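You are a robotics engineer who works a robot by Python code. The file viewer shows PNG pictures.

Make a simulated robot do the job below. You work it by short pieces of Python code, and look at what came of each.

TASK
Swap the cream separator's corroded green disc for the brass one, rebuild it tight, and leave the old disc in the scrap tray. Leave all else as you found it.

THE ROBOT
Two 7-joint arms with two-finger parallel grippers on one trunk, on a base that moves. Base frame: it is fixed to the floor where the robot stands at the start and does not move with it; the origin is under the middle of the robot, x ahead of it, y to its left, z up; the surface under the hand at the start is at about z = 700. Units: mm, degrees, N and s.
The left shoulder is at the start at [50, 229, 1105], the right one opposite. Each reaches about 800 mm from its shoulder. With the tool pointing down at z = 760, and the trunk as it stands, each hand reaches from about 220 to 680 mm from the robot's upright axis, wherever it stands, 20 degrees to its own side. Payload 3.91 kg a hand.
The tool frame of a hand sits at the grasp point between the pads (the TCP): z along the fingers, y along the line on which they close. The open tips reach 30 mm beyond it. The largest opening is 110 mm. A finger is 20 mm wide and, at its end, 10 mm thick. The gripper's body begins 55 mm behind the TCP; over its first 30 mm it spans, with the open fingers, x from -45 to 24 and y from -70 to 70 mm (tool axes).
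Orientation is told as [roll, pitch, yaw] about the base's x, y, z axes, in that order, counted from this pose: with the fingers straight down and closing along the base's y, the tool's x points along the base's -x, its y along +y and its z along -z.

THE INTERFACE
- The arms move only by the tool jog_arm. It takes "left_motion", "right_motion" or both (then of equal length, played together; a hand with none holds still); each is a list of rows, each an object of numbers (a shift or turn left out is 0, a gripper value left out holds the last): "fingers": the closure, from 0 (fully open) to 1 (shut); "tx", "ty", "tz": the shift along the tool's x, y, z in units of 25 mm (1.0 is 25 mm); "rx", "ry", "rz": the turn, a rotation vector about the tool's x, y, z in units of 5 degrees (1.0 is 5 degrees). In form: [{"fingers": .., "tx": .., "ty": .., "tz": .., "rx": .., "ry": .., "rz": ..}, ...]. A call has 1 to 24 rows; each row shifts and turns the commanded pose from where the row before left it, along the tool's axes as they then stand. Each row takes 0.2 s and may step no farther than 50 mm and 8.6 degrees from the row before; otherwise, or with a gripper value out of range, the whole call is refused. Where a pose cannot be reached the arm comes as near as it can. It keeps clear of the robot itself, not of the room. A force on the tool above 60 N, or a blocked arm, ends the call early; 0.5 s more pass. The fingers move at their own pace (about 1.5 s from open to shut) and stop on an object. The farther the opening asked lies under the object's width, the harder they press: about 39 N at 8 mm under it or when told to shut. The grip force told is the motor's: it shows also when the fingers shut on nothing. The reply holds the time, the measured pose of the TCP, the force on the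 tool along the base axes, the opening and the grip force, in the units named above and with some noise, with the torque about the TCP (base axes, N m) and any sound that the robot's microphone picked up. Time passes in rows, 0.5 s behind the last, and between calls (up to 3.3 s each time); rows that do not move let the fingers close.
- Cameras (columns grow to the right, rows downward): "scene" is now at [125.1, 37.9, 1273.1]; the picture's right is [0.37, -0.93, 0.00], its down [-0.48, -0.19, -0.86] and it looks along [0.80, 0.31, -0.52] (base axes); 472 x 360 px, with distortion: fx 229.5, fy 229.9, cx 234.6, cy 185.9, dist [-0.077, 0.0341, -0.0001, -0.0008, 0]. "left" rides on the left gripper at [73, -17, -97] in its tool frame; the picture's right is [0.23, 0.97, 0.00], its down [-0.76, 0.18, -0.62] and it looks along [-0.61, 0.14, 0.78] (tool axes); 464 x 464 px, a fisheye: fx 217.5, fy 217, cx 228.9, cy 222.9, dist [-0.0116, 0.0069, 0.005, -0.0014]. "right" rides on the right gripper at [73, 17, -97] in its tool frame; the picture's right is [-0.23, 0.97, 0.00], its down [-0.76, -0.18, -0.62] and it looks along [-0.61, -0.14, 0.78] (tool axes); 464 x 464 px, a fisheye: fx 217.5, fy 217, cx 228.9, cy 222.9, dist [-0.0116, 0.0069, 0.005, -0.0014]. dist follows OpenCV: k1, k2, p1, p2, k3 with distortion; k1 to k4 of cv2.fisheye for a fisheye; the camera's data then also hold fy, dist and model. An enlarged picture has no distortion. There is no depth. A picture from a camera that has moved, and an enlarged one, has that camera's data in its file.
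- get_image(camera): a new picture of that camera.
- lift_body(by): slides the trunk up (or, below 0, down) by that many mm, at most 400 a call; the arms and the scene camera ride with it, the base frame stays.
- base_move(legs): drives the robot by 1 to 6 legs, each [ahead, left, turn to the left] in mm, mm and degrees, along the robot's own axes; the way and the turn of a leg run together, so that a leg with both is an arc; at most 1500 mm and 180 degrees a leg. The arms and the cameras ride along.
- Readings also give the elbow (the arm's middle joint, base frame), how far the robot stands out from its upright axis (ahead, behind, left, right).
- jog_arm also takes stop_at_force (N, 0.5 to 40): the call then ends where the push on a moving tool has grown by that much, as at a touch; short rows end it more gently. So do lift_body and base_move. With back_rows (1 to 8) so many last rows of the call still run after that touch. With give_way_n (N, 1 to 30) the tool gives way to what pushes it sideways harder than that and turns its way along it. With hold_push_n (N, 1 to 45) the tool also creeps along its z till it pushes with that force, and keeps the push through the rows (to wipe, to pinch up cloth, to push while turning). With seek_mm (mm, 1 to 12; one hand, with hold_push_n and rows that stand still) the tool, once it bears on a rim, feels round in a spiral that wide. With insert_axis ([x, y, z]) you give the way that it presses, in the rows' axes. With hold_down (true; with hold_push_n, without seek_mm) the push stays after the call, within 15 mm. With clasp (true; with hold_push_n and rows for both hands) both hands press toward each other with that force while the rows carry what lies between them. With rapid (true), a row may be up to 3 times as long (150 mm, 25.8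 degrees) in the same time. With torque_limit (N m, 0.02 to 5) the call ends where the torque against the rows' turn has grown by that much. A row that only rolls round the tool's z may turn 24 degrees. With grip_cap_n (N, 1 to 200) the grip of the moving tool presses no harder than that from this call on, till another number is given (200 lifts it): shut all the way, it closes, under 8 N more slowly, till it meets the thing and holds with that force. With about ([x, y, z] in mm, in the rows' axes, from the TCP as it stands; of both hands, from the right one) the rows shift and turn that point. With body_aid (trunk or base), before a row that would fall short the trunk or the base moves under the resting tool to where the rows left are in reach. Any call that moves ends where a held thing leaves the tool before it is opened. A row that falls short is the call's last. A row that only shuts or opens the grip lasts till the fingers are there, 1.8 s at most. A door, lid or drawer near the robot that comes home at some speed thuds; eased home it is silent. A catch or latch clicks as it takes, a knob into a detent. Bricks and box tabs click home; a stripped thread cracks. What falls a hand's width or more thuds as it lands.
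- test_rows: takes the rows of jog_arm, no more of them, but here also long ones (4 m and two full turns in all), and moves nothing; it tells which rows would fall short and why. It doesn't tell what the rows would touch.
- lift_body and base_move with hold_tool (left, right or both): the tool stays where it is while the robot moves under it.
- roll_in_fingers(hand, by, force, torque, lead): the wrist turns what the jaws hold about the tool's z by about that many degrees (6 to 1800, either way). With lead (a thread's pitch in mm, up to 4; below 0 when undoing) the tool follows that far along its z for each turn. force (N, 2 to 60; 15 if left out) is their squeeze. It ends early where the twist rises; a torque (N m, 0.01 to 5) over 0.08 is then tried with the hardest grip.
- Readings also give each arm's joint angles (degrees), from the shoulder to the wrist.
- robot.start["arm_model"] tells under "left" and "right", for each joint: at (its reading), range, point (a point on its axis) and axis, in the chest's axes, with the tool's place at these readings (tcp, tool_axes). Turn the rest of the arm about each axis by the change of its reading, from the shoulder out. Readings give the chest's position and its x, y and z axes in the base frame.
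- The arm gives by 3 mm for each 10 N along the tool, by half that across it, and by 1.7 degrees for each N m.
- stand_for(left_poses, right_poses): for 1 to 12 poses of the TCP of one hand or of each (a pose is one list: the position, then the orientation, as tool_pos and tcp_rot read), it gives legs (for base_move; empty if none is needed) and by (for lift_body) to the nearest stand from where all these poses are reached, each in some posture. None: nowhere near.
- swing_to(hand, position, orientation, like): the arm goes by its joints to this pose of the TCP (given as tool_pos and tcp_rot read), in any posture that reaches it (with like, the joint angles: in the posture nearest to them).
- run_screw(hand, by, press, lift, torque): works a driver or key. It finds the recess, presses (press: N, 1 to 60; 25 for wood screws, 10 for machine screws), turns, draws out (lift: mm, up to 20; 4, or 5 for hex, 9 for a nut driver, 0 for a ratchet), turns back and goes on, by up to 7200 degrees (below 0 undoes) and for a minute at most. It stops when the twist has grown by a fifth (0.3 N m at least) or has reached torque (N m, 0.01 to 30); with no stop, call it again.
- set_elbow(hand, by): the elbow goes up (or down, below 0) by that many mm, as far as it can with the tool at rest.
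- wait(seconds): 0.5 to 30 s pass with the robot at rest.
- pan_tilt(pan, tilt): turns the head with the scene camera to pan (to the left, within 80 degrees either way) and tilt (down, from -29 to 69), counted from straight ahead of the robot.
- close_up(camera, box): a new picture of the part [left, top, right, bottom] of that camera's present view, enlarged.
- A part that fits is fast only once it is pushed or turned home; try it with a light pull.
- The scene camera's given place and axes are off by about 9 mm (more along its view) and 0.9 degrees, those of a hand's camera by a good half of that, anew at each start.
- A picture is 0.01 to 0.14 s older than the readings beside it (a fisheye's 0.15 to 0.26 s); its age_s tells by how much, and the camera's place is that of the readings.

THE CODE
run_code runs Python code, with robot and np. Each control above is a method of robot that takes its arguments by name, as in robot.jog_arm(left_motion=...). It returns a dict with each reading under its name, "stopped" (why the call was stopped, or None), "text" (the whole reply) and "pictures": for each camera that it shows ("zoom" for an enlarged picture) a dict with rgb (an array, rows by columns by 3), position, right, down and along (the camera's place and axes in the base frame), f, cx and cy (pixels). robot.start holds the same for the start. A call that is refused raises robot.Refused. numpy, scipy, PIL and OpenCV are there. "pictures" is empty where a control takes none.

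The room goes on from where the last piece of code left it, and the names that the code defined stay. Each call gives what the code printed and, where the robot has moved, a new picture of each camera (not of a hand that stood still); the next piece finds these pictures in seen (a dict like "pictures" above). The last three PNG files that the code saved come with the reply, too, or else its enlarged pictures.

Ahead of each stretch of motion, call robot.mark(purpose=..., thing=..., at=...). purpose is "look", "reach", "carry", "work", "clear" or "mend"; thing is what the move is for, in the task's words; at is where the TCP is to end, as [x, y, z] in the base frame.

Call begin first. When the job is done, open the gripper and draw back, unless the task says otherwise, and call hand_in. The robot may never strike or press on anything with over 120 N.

Request:
begin()

```text
The code runs in /workdir/runs/start0.
clock: 0.0
left_tool_pos: [368.6, 434.4, 1132.3]
left_tcp_rot: [-0.1, 0.0, 0.1]
left_ft_force: [0.4, 0.4, 0.4]
left_ft_torque: [0.01, 0.0, -0.01]
left_opening: 110.2
left_grasp_force: 0.1
left_joint angles: [-4.0, 120.2, 18.7, 96.0, 121.9, -99.1, 14.8]
left_elbow: [79.2, 497.4, 1263.3]
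right_tool_pos: [415.8, -12.4, 1135.2]
right_tcp_rot: [0.0, -0.2, 0.0]
right_ft_force: [0.6, -0.5, 0.2]
right_ft_torque: [-0.01, -0.02, 0.01]
right_opening: 109.9
right_grasp_force: 0.1
right_joint angles: [105.3, 11.6, -68.6, 84.4, -76.1, 115.2, -101.3]
right_elbow: [345.2, -272.5, 1196.8]
trunk travel left (down, up): [-325.0, 178.0]
robot x, y, heading: [-0.6, -2.6, 0.1]
stands out: [461.0, 295.0, 562.0, 340.0]
chest position: [-0.9, -0.7, 1103.8]
chest axes: [[1.0, 0.0, 0.0], [0.0, 1.0, 0.0], [0.0, 0.0, 1.0]]
head pan, tilt: [21.6, 31.2]
at 0 s; pictures: scene, right, left
```

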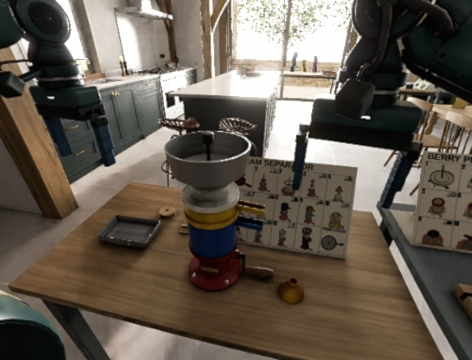

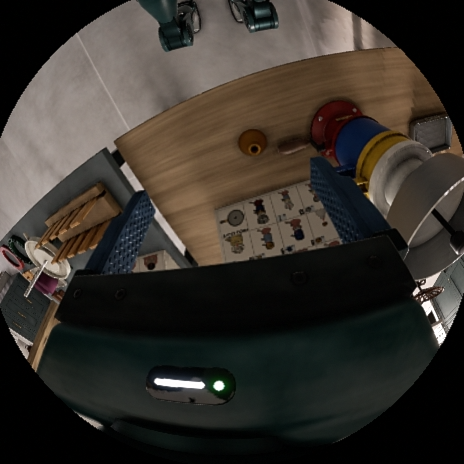

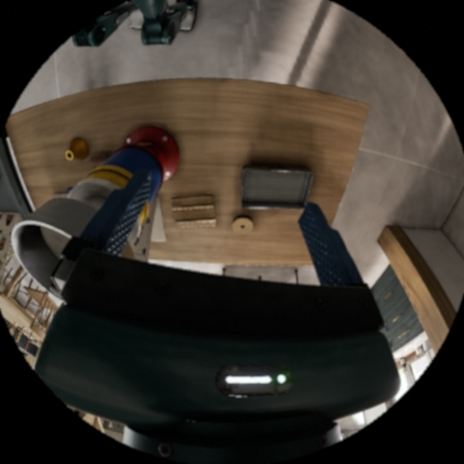

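```python
from PIL import Image
import cv2, json
print(robot.start.keys())
print(robot.start['pictures']['scene'].keys())
def save(p,name,scale=1):
    im=Image.fromarray(p['rgb'] if isinstance(p,dict) else p)
    if scale!=1: im=im.resize((int(im.width*scale),int(im.height*scale)),Image.LANCZOS)
    im.save(name)
def cu(cam,box,name,scale=1):
    r=robot.close_up(camera=cam,box=box)
    p=r['pictures']['zoom']
    save(p,name,scale)
    return p
z1=cu('scene',[230,150,370,270],'a.png')
z2=cu('scene',[140,120,290,300],'b.png')
z3=cu('scene',[90,185,200,265],'c.png')
print(z1['rgb'].shape, {k:v for k,v in z1.items() if k!='rgb'})
for c in ['scene','left','right']:
    print({k:v for k,v in robot.start['pictures'][c].items() if k!='rgb'})
print(robot.start['arm_model'])
```

```text
dict_keys(['stopped', 'text', 'clock', 'left_tool_pos', 'left_tcp_rot', 'left_ft_force', 'left_ft_torque', 'left_opening', 'left_grasp_force', 'left_joint angles', 'left_elbow', 'right_tool_pos', 'right_tcp_rot', 'right_ft_force', 'right_ft_torque', 'right_opening', 'right_grasp_force', 'right_joint angles', 'right_elbow', 'trunk travel left (down, up)', 'robot x, y, heading', 'stands out', 'chest position', 'chest axes', 'head pan, tilt', 'pictures', 'arm_model'])
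dict_keys(['position', 'right', 'down', 'along', 'f', 'cx', 'cy', 'fy', 'dist', 'model', 'age_s', 'rgb'])
(357, 472, 3) {'position': array([ 125.1,   37.9, 1273.1]), 'right': array([ 0.3681, -0.9298,  0.    ]), 'down': array([-0.4821, -0.1909, -0.8551]), 'along': array([ 0.795 ,  0.3147, -0.5185]), 'f': 663.8, 'cx': 40.2, 'cy': 106.3, 'age_s': 0.028}
{'position': array([ 125.1,   37.9, 1273.1]), 'right': array([ 0.3681, -0.9298,  0.    ]), 'down': array([-0.4821, -0.1909, -0.8551]), 'along': array([ 0.795 ,  0.3147, -0.5185]), 'f': 229.5, 'cx': 234.6, 'cy': 185.9, 'fy': 229.9, 'dist': array([-0.077 ,  0.0341, -0.0001, -0.0008,  0.    ]), 'model': 'radial', 'age_s': 0.028}
{'position': array([ 295.6,  417.5, 1229.7]), 'right': array([-2.268e-01,  9.739e-01,  4.000e-04]), 'down': array([0.7612, 0.177 , 0.6239]), 'along': array([ 0.6076,  0.1418, -0.7815]), 'f': 217.5, 'cx': 228.9, 'cy': 222.9, 'fy': 217.0, 'dist': array([-0.0116,  0.0069,  0.005 , -0.0014]), 'model': 'fisheye', 'age_s': 0.201}
{'position': array([ 344.4,    5. , 1232.6]), 'right': array([ 2.256e-01,  9.743e-01, -2.000e-04]), 'down': array([ 0.7628, -0.1765,  0.6221]), 'along': array([ 0.606 , -0.1405, -0.783 ]), 'f': 217.5, 'cx': 228.9, 'cy': 222.9, 'fy': 217.0, 'dist': array([-0.0116,  0.0069,  0.005 , -0.0014]), 'model': 'fisheye', 'age_s': 0.166}
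{'left': {'at': [-3.97, 120.24, 18.73, 96.03, 121.91, -99.05, 14.77], 'range': [[-66.0, 170.0], [-23.0, 147.0], [-147.0, 147.0], [2.0, 144.0], [-164.0, 164.0], [-115.0, 115.0], [-172.0, 172.0]], 'point': [[50.0, 164.6, 0.0], [50.0, 229.0, 0.0], [53.2, 309.3, 46.7], [80.1, 493.6, 160.0], [174.5, 486.3, 185.5], [369.3, 434.9, 217.6], [369.3, 434.9, 162.6]], 'axis': [[0.0, -1.0, 0.0], [0.9976, 0.0, -0.0692], [-0.0348, -0.8639, -0.5025], [0.2637, 0.477, -0.8384], [-0.955, 0.2516, -0.1572], [-0.2548, -0.967, 0.0001], [0.0001, 0.0001, 1.0]], 'slides': [False, False, False, False, False, False, False], 'tcp': [369.3, 434.9, 27.6], 'tool_axes': [[-1.0, -0.0001, 0.0001], [-0.0001, 1.0, -0.0001], [-0.0001, -0.0001, -1.0]]}, 'right': {'at': [105.28, 11.63, -68.57, 84.37, -76.09, 115.16, -101.27], 'range': [[-66.0, 170.0], [-23.0, 147.0], [-147.0, 147.0], [2.0, 144.0], [-164.0, 164.0], [-115.0, 115.0], [-172.0, 172.0]], 'point': [[50.0, -164.6, 0.0], [50.0, -229.0, 0.0], [137.9, -247.7, 24.0], [344.6, -273.2, 88.1], [380.2, -193.8, 133.2], [416.3, -12.7, 220.0], [416.3, -12.7, 165.0]], 'axis': [[0.0, -1.0, 0.0], [0.2636, 0.0, -0.9646], [0.9448, -0.2015, 0.2582], [-0.3164, -0.3578, 0.8785], [0.1769, 0.8876, 0.4253], [-0.9807, 0.1954, 0.0], [0.0, 0.0001, -1.0]], 'slides': [False, False, False, False, False, False, False], 'tcp': [416.3, -12.7, 30.0], 'tool_axes': [[-1.0, 0.0, 0.0], [0.0, 1.0, 0.0001], [0.0, 0.0001, -1.0]]}}
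at 0 s; pictures: a.png, b.png, c.png
```

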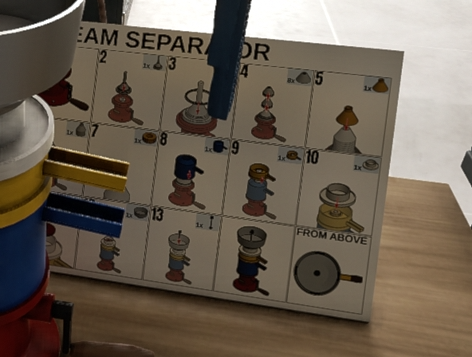

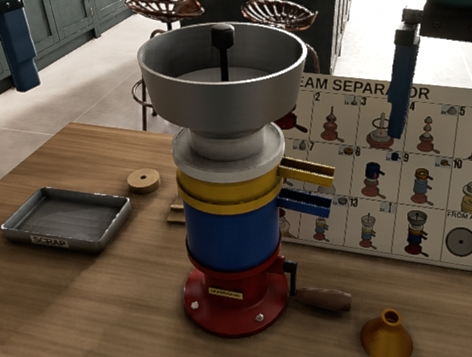

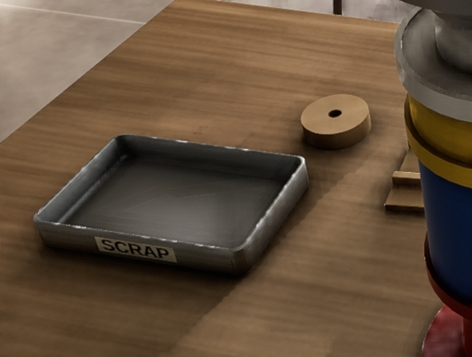

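```python
z1=cu('scene',[240,160,305,212],'a.png',2)
z2=cu('scene',[295,165,360,217],'b.png',2)
z3=cu('scene',[270,200,350,262],'c.png',2)
```

```text
at 0 s; pictures: a.png, b.png, c.png
```

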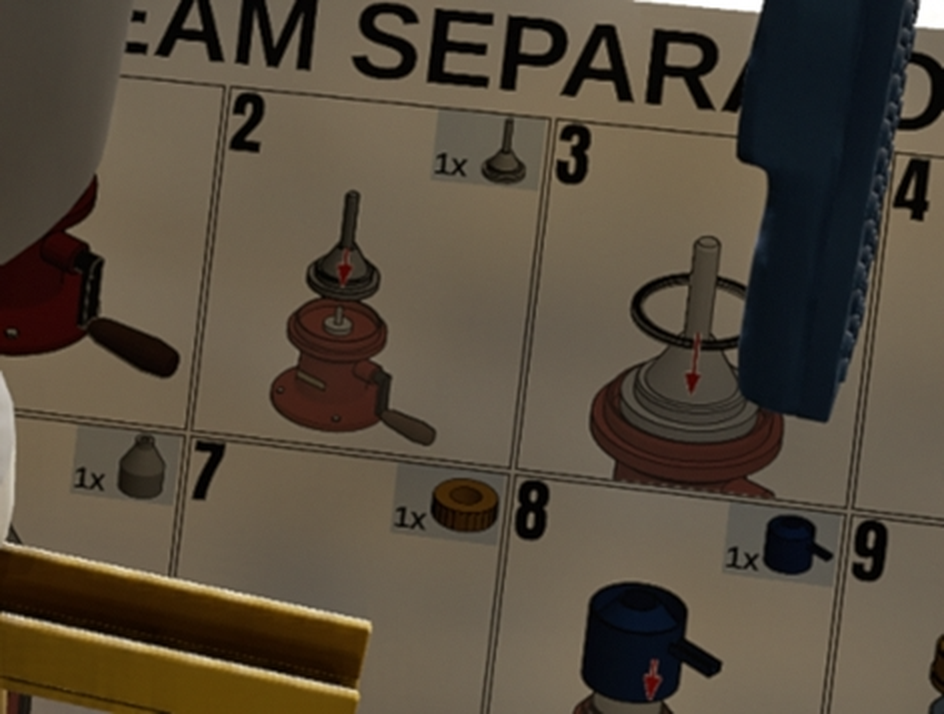

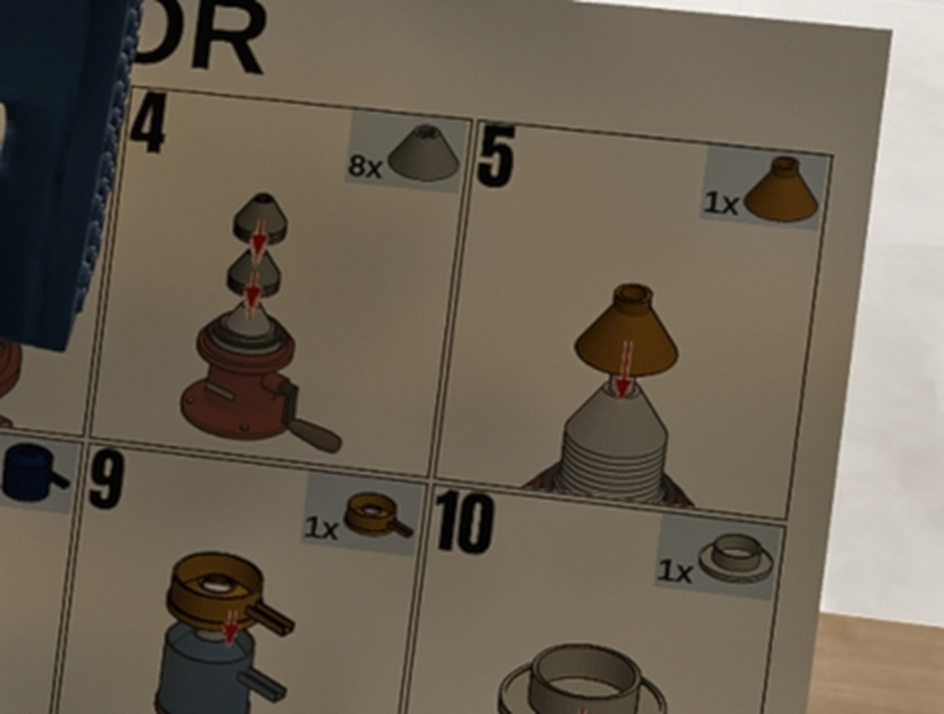

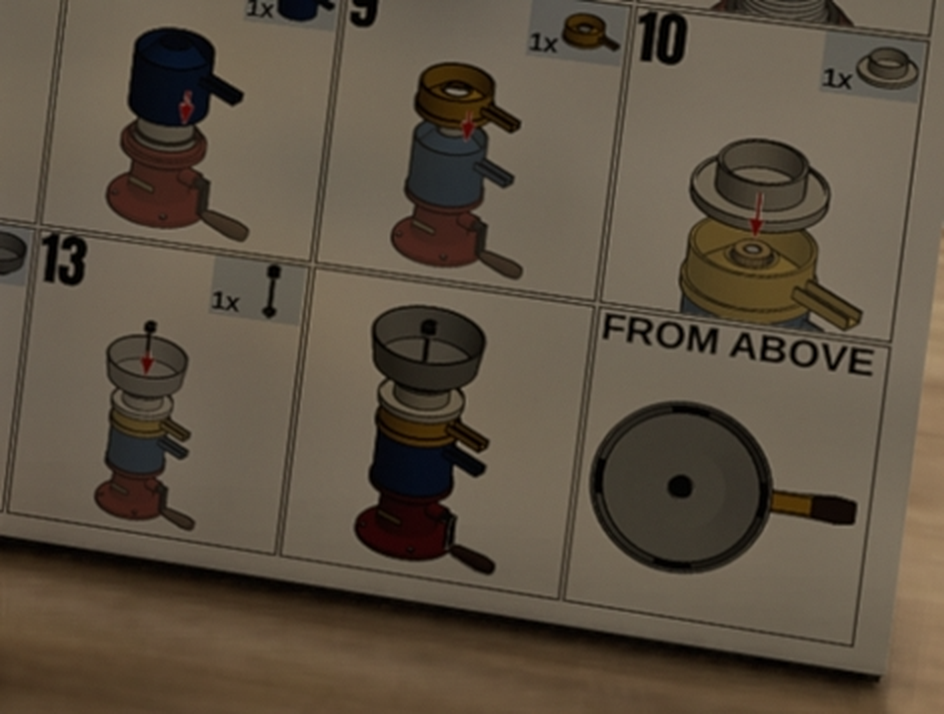

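```python
z1=cu('right',[210,180,300,270],'a.png',2)
z2=cu('right',[270,175,360,265],'b.png',2)
z3=cu('left',[160,150,330,250],'c.png',2)
```

```text
at 0 s; pictures: a.png, b.png, c.png
```

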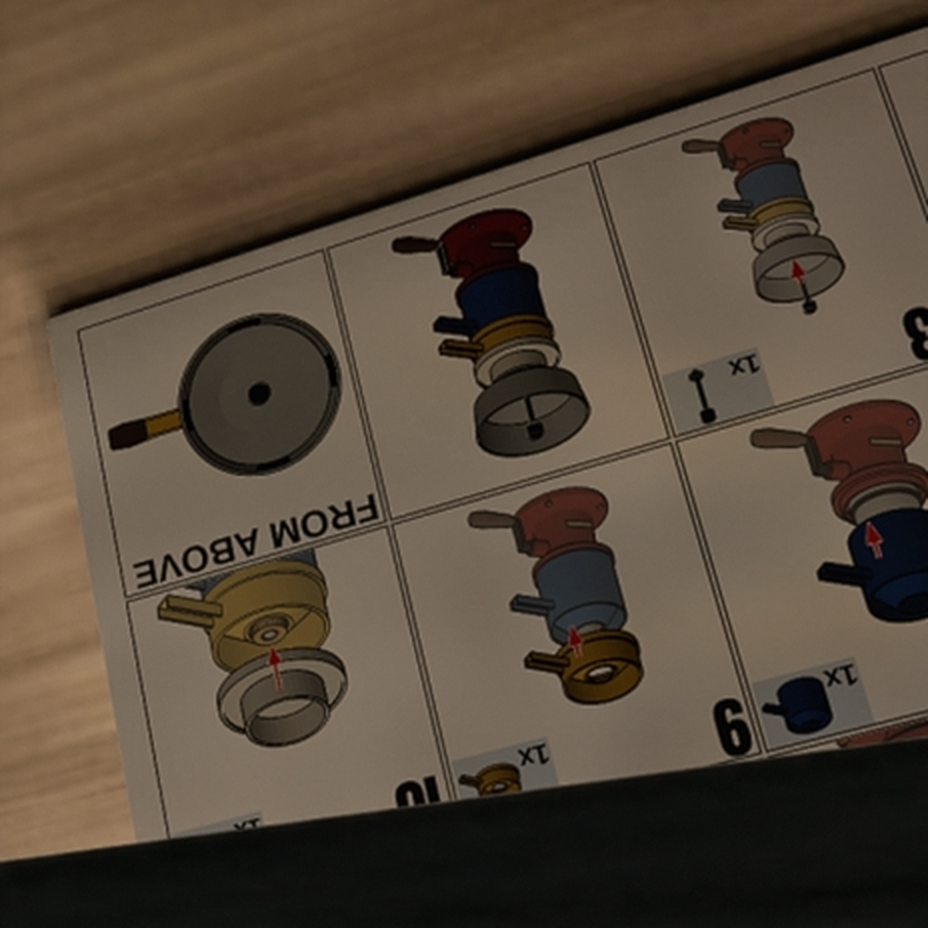

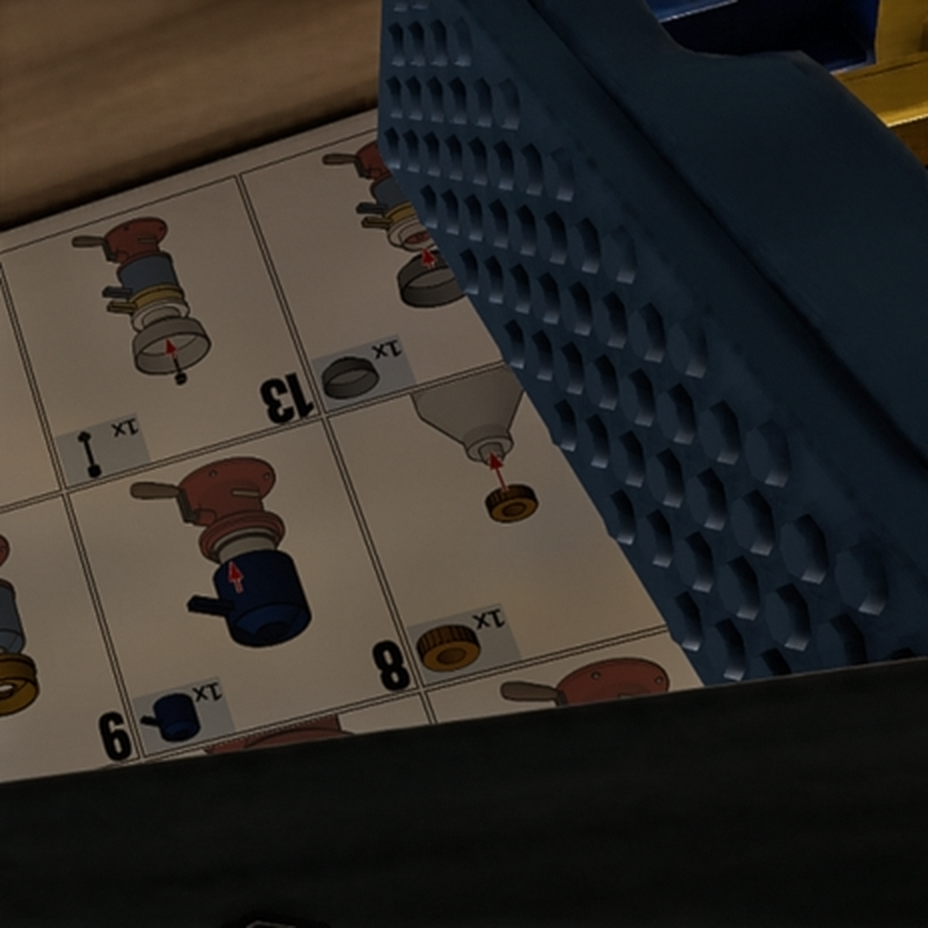

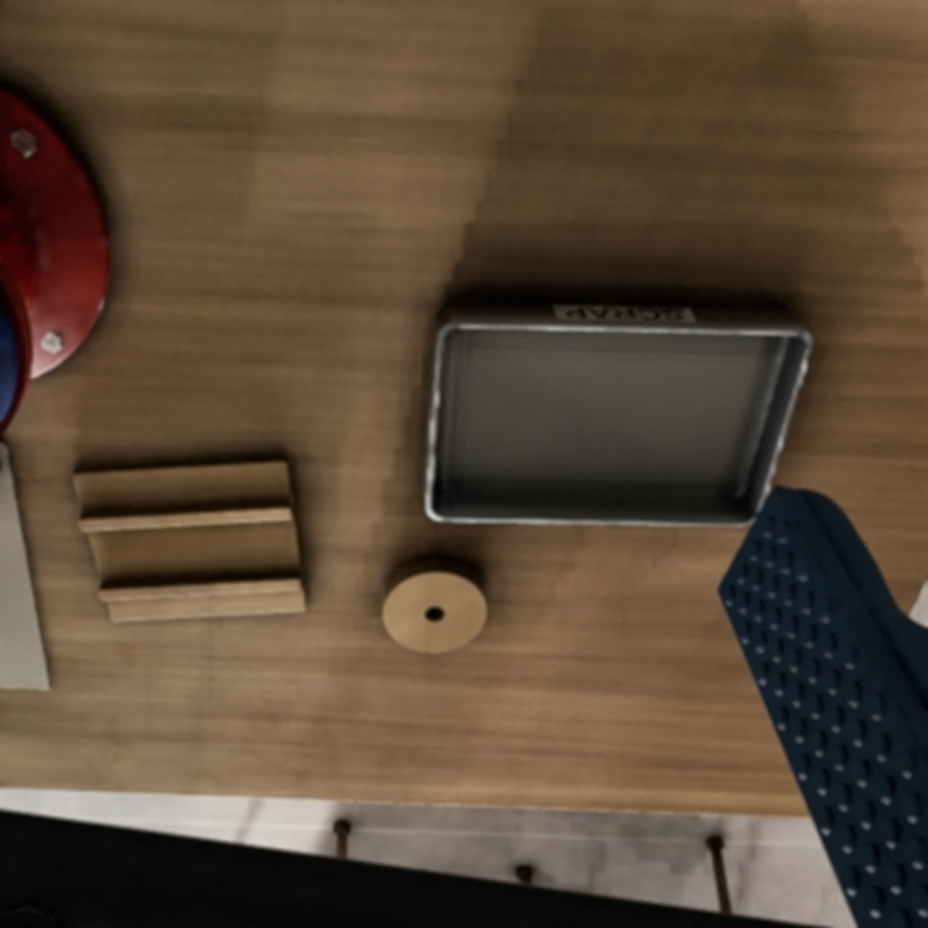

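```python
from scipy.spatial.transform import Rotation as Rot
def ray(p,u,v):
    m=p.get('model')
    if m=='fisheye':
        K=np.array([[p['f'],0,p['cx']],[0,p['fy'],p['cy']],[0,0,1.]])
        x=(u-p['cx'])/p['f']; y=(v-p['cy'])/p['fy']; td=np.hypot(x,y); k=p['dist']; th=td
        for i in range(20):
            th=td/(1+k[0]*th**2+k[1]*th**4+k[2]*th**6+k[3]*th**8)
        d=np.array([x/td*np.sin(th),y/td*np.sin(th),np.cos(th)])
    elif m=='radial':
        K=np.array([[p['f'],0,p['cx']],[0,p['fy'],p['cy']],[0,0,1.]])
        q=cv2.undistortPoints(np.array([[[u,v]]],float),K,np.array(p['dist'],float))[0,0]
        d=np.array([q[0],q[1],1])
    else:
        d=np.array([(u-p['cx'])/p['f'],(v-p['cy'])/p['f'],1])
    w=d[0]*p['right']+d[1]*p['down']+d[2]*p['along']
    return np.array(p['position'],float), w/np.linalg.norm(w)
def onz(p,u,v,z):
    o,d=ray(p,u,v); return o+d*(z-o[2])/d[2]
def proj(p,P):
    P=np.atleast_2d(np.array(P,float))-p['position']
    c=np.stack([P@p['right'],P@p['down'],P@p['along']],1)
    m=p.get('model')
    if m=='fisheye':
        r=np.hypot(c[:,0],c[:,1]); th=np.arctan2(r,c[:,2]); k=p['dist']
        td=th*(1+k[0]*th**2+k[1]*th**4+k[2]*th**6+k[3]*th**8)
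        return np.stack([p['cx']+p['f']*td*c[:,0]/r,p['cy']+p['fy']*td*c[:,1]/r],1)
    x=c[:,0]/c[:,2]; y=c[:,1]/c[:,2]
    if m=='radial':
        k=p['dist']; r2=x*x+y*y; s=1+k[0]*r2+k[1]*r2*r2+k[4]*r2**3
        xd=x*s+2*k[2]*x*y+k[3]*(r2+2*x*x); yd=y*s+k[2]*(r2+2*y*y)+2*k[3]*x*y
        return np.stack([p['cx']+p['f']*xd,p['cy']+p['fy']*yd],1)
    return np.stack([p['cx']+p['f']*x,p['cy']+p['f']*y],1)
def tri(rays):
    A=np.zeros((3,3)); b=np.zeros(3)
    for o,d in rays:
        M=np.eye(3)-np.outer(d,d); A+=M; b+=M@o
    P=np.linalg.solve(A,b)
    return P,[round(float(np.linalg.norm(np.cross(P-o,d))),1) for o,d in rays]
np.set_printoptions(precision=1,suppress=True)
S_top=cu('scene',[155,120,265,215],'a.png',2)
S_bot=cu('scene',[175,190,315,310],'b.png',2)
R_all=cu('right',[290,85,464,290],'c.png',2)
for p in (S_top,S_bot,R_all): print(p['rgb'].shape,p['f'],p['cx'],p['cy'])
```

```text
(357, 472, 3) 853.3 328.9 248.0
(357, 472, 3) 664.7 204.2 -12.0
(464, 464, 3) 108.2 231.8 231.8
at 0 s; pictures: a.png, b.png, c.png
```

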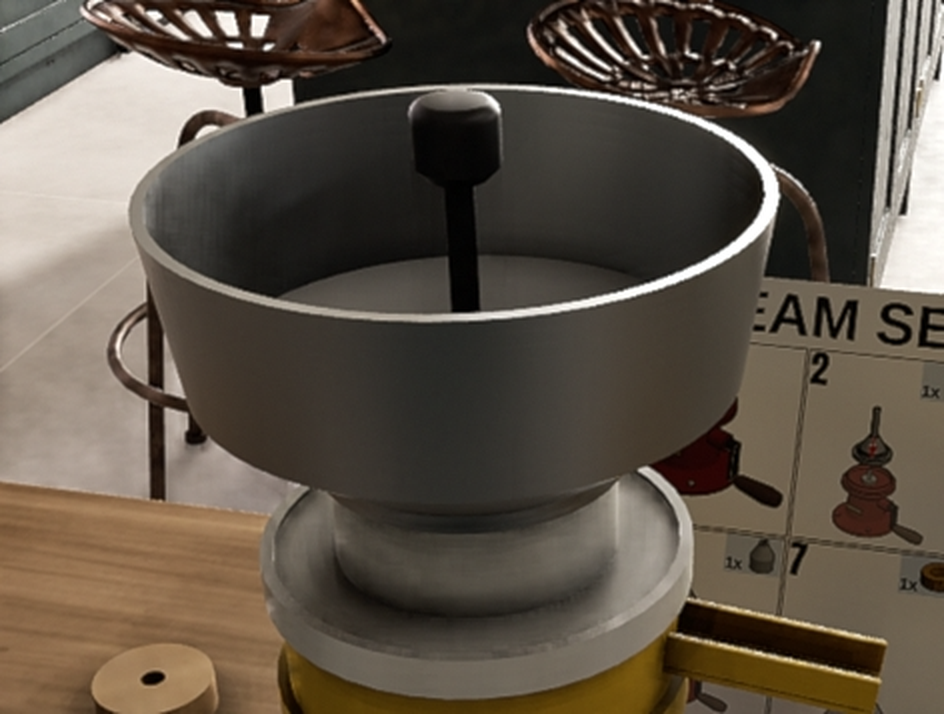

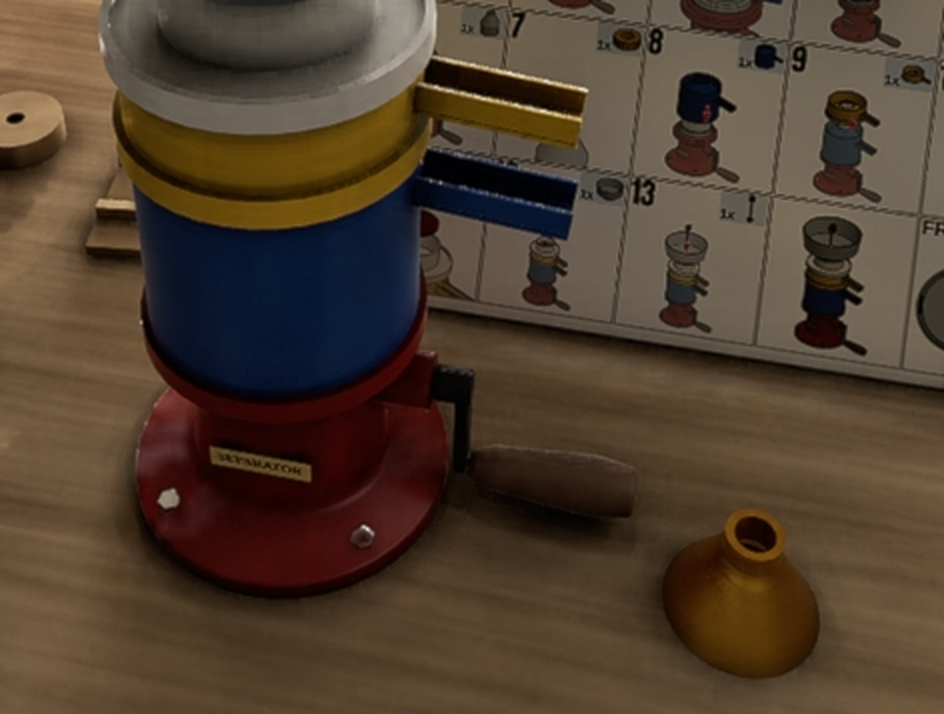

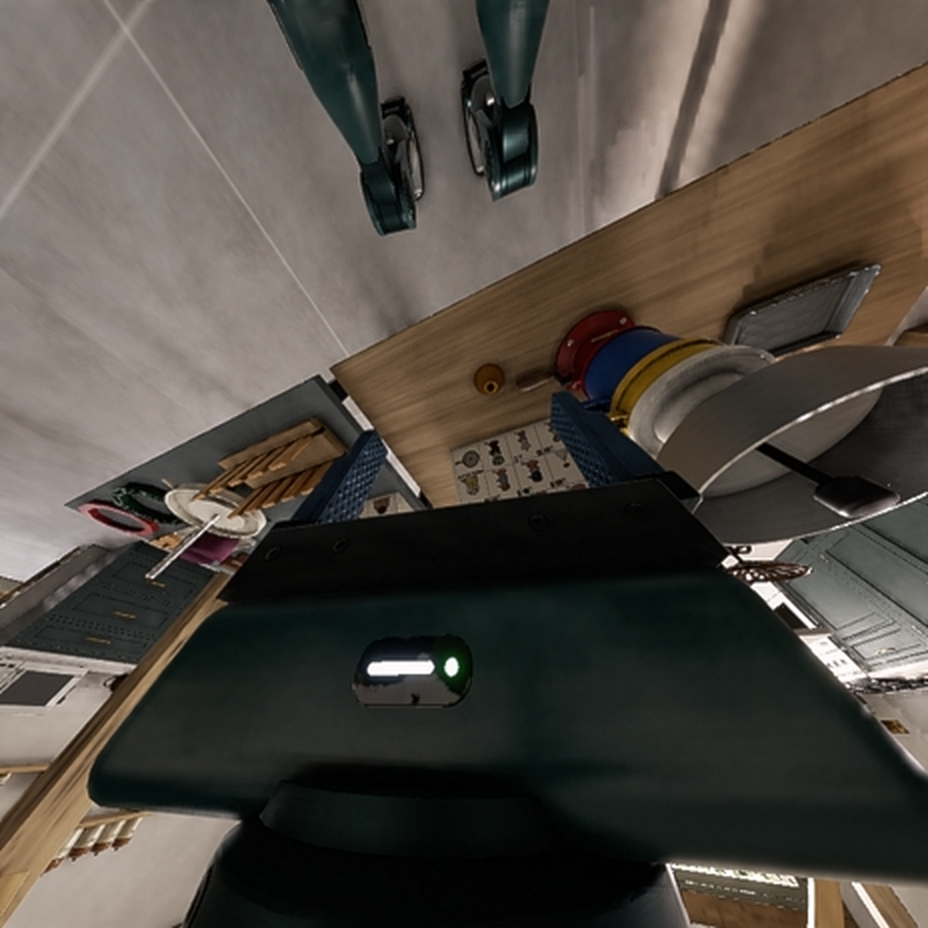

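```python
R_a=cu('right',[225,90,385,200],'a.png',2)
R_b=cu('right',[350,130,455,280],'b.png',2)
L_a=cu('left',[50,115,200,215],'c.png',2)
for p in (R_a,R_b,L_a): print({k:v for k,v in p.items() if k!='rgb'})
```

```text
{'position': array([ 344.4,    5. , 1232.6]), 'right': array([ 0.2,  1. , -0. ]), 'down': array([ 0.8, -0.2,  0.6]), 'along': array([ 0.6, -0.1, -0.8]), 'f': 431.8, 'cx': 8.8, 'cy': 448.9, 'age_s': 0.166}
{'position': array([ 344.4,    5. , 1232.6]), 'right': array([ 0.2,  1. , -0. ]), 'down': array([ 0.8, -0.2,  0.6]), 'along': array([ 0.6, -0.1, -0.8]), 'f': 178.8, 'cx': 80.2, 'cy': 383.4, 'age_s': 0.166}
{'position': array([ 295.6,  417.5, 1229.7]), 'right': array([-0.2,  1. ,  0. ]), 'down': array([0.8, 0.2, 0.6]), 'along': array([ 0.6,  0.1, -0.8]), 'f': 423.3, 'cx': 520.5, 'cy': 397.0, 'age_s': 0.201}
at 0 s; pictures: a.png, b.png, c.png
```

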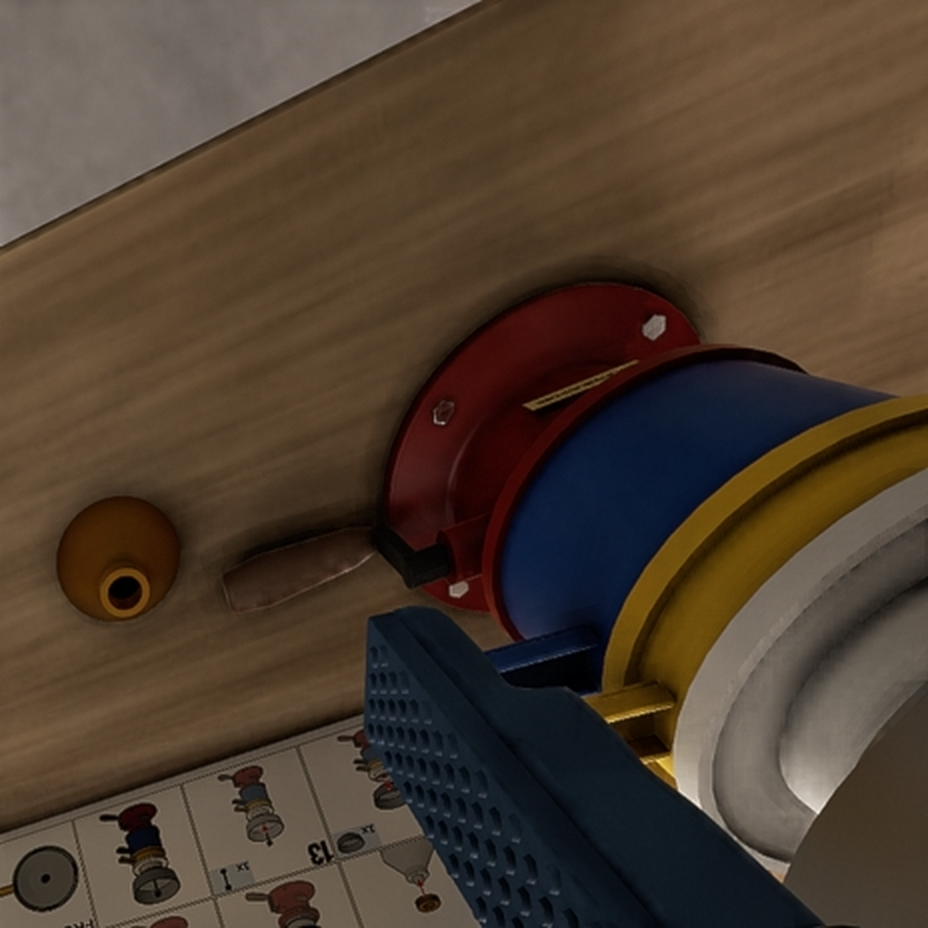

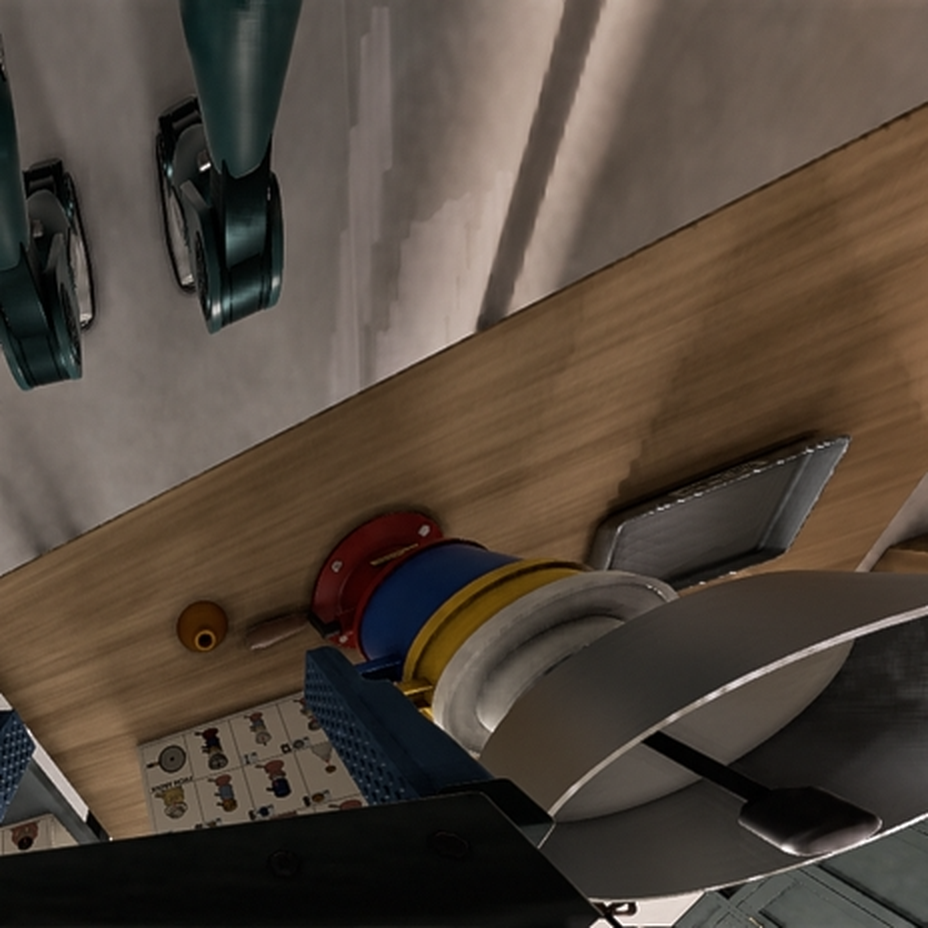

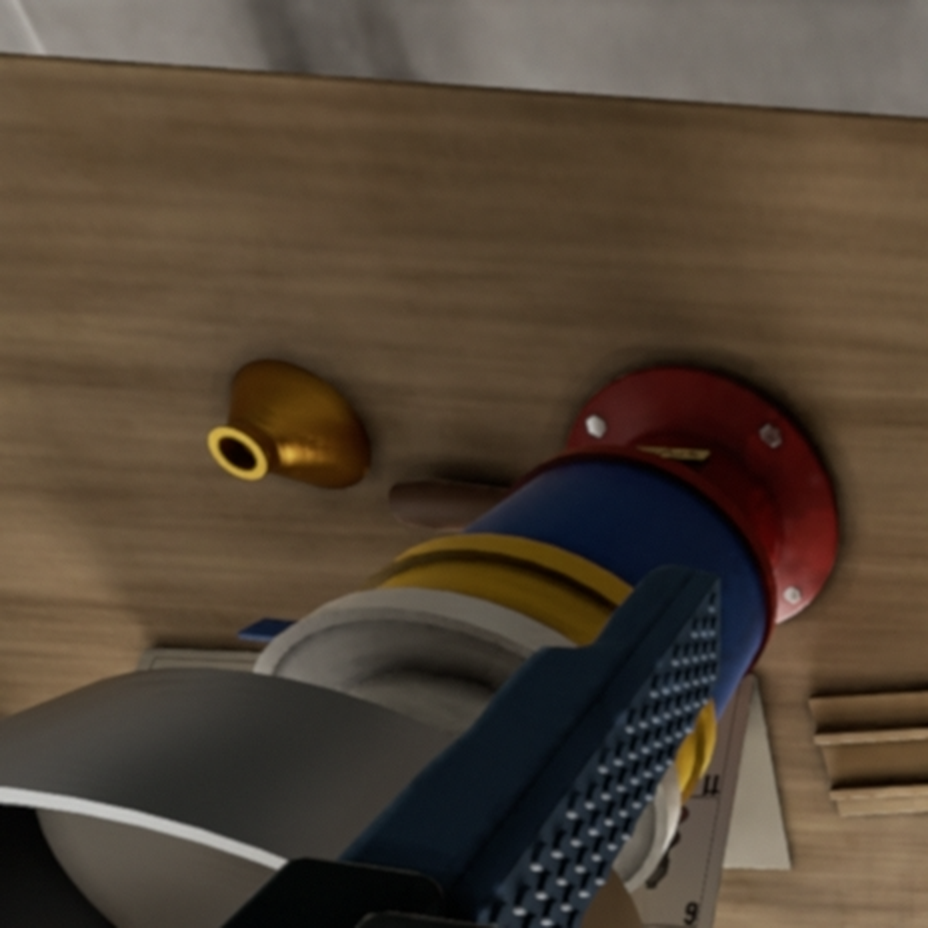

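```python
def r2(p,U,V,s=2): return ray(p,(U+.5)/s-.5,(V+.5)/s-.5)
def oz2(p,U,V,z,s=2): return onz(p,(U+.5)/s-.5,(V+.5)/s-.5,z)
pts={
 'boltFL':[(S_bot,168,498),(R_a,654,326),(L_a,770,434)],
 'boltFR':[(S_bot,363,536),(R_a,443,412),(L_a,596,426)],
 'brass':[(S_bot,755,534),(R_a,124,592),(L_a,237,453)],
}
for k,v in pts.items():
    rs=[r2(*a) for a in v]
    print(k,tri(rs),'RL',tri(rs[1:]),'SR',tri(rs[:2]),'SL',tri([rs[0],rs[2]]))
print('boltBR',oz2(R_a,458,590,712),'boltBL',oz2(L_a,792,596,712))
print('plug',tri([r2(S_top,456,103),r2(R_b,845,835)]))
print('wood hole',tri([r2(S_top,153,678),r2(z3,434,613)]))
```

```text
boltFL (array([462.8, 298. , 730.9]), [4.3, 6.4, 3.4]) RL (array([461.6, 299.4, 727.8]), [4.5, 4.5]) SR (array([451.4, 284. , 755. ]), [1.5, 1.5]) SL (array([467.8, 299. , 727.6]), [1.5, 1.5])
boltFR (array([479.7, 202.7, 728.8]), [3.7, 7.6, 4.4]) RL (array([479.1, 202.8, 724.9]), [5.8, 5.8]) SR (array([466.6, 192.9, 753.7]), [2.5, 2.5]) SL (array([484.8, 203.6, 727.1]), [0.4, 0.4])
brass (array([523.2,  29.9, 761.9]), [4.5, 9.6, 5.8]) RL (array([524.6,  25.9, 755.2]), [7.2, 7.2]) SR (array([506.8,  28.7, 785.7]), [5.2, 5.2]) SL (array([526.7,  33.2, 763.9]), [1.4, 1.4])
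boltBR [576.7 221.9 712. ] boltBL [572.3 313.3 712. ]
plug (array([ 515.8,  250.6, 1131.7]), [4.0, 4.0])
wood hole (array([697.6, 553.5, 721.2]), [1.7, 1.7])
at 0 s; pictures: none, as the robot has not moved
```

```python
import datetime
a=cu('scene',[232,212,292,257],'a.png',2)
b=cu('right',[283,195,323,235],'b.png',2)
L_w=cu('left',[165,180,260,245],'c.png',2)
```

```text
at 0 s; pictures: a.png, b.png, c.png
```

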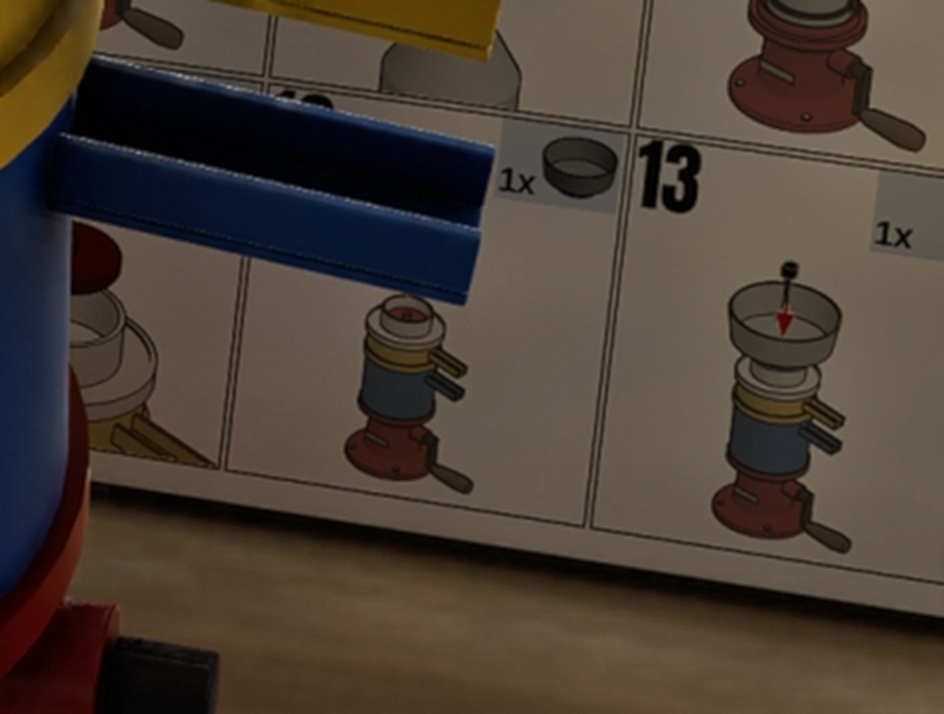

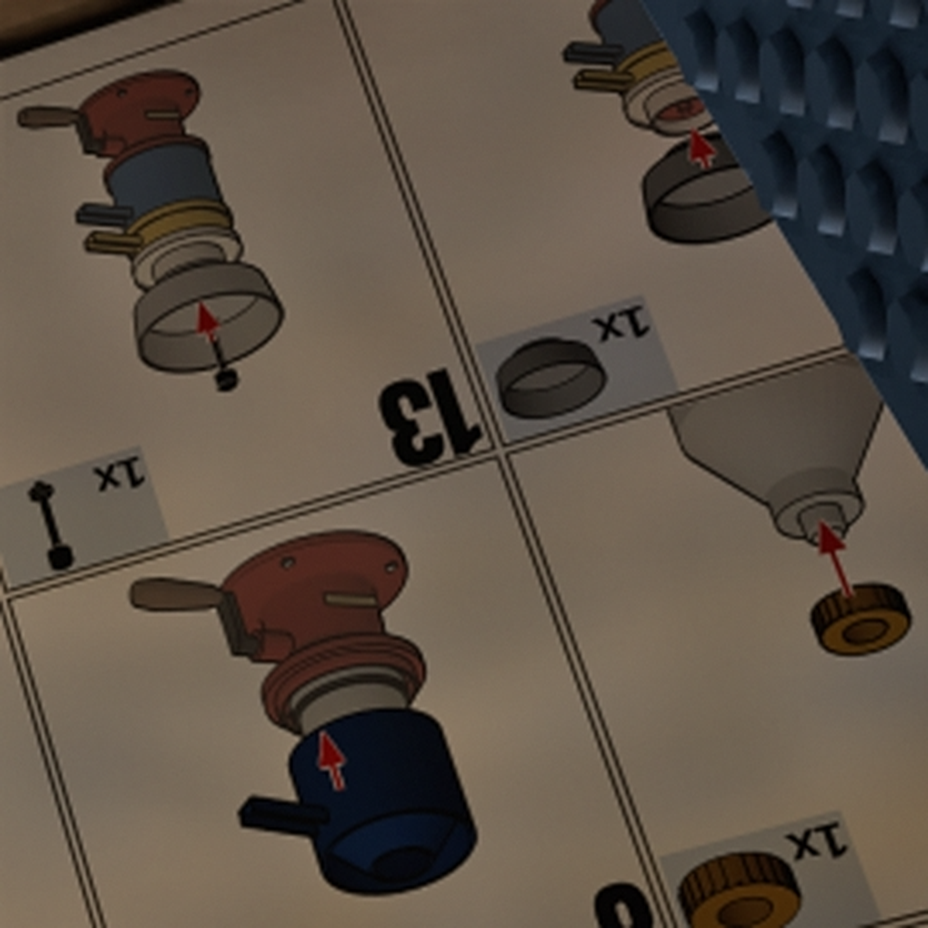

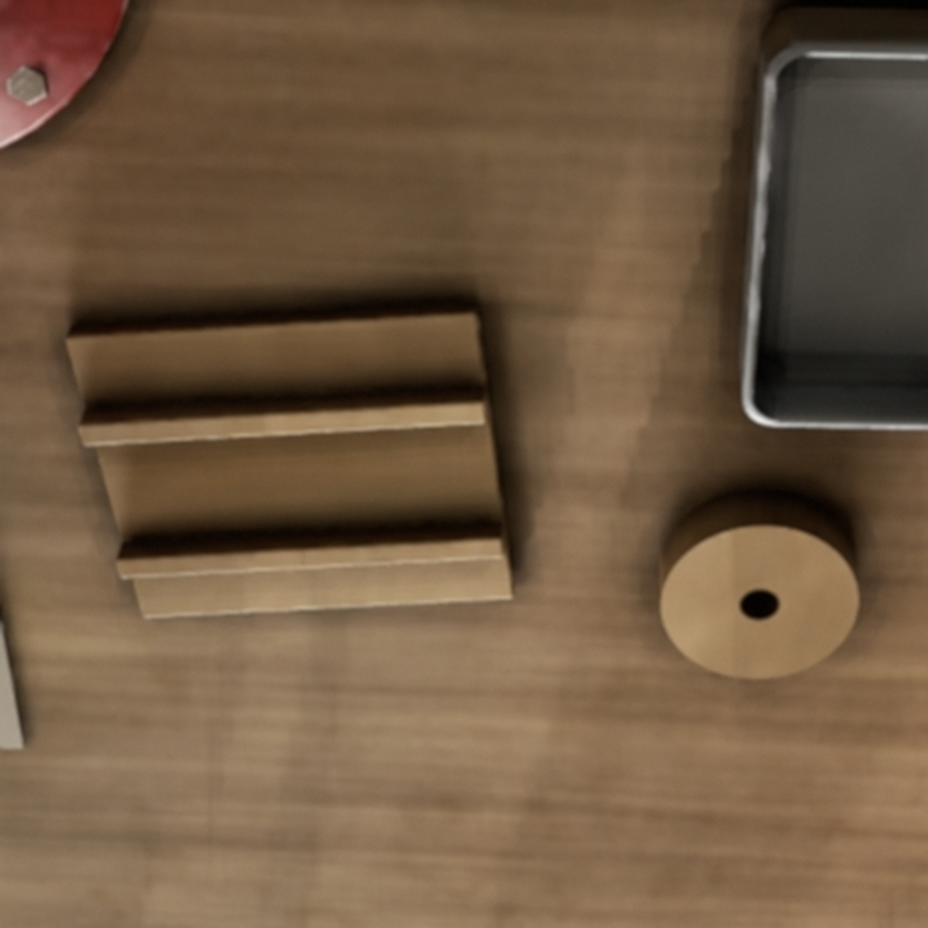

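```python
def tiles(cam,box,step):
    out=[]
    x0,y0,x1,y1=box
    sx,sy=step
    for y in range(y0,y1,sy):
        for x in range(x0,x1,sx):
            W,H=(472,360) if cam=='scene' else (464,464)
            b=[x,y,min(x+sx+4,W),min(y+sy+4,H)]
            try: out.append(robot.close_up(camera=cam,box=b)['pictures']['zoom'])
            except Exception as e: print(b,e)
    return out
T0={'scene':tiles('scene',[0,90,472,360],(118,90)),'left':tiles('left',[30,70,380,280],(88,105)),'right':tiles('right',[120,60,420,270],(100,105))}
def ortho(ps,z,xr=(250,950),yr=(-300,900),res=1.0):
    xs=np.arange(xr[1],xr[0],-res); ys=np.arange(yr[1],yr[0],-res)
    Y,X=np.meshgrid(ys,xs)
    P=np.stack([X.ravel(),Y.ravel(),np.full(X.size,z)],1)
    out=np.zeros((X.size,3),np.uint8); best=np.zeros(X.size)
    for p in ps:
        uv=proj(p,P); H,W=p['rgb'].shape[:2]
        ok=(uv[:,0]>0)&(uv[:,0]<W-1)&(uv[:,1]>0)&(uv[:,1]<H-1)&((P-p['position'])@p['along']>0)&(p['f']>best)
        im=cv2.remap(p['rgb'],uv[:,0].reshape(X.shape).astype(np.float32),uv[:,1].reshape(X.shape).astype(np.float32),cv2.INTER_LINEAR).reshape(-1,3)
        out[ok]=im[ok]; best[ok]=p['f']
    return out.reshape(X.shape+(3,))
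def grid(im,xr=(250,950),yr=(-300,900),res=1.0,st=100):
    im=im.copy()
    for x in range(int(np.ceil(xr[0]/st))*st,xr[1],st):
        r=int((xr[1]-x)/res); cv2.line(im,(0,r),(im.shape[1],r),(0,255,255),1); cv2.putText(im,str(x),(2,r-2),0,0.45,(255,255,255),1)
    for y in range(int(np.ceil(yr[0]/st))*st,yr[1],st):
        c=int((yr[1]-y)/res); cv2.line(im,(c,0),(c,im.shape[0]),(0,255,255),1); cv2.putText(im,str(y),(c+2,12),0,0.45,(255,255,255),1)
    return im
P0=robot.start['pictures']
for c,n in zip(['scene','left','right'],'abc'):
    save(grid(ortho([P0[c]]+T0[c],705)),n+'.png')
```

```text
at 0 s; pictures: a.png, b.png, c.png
```

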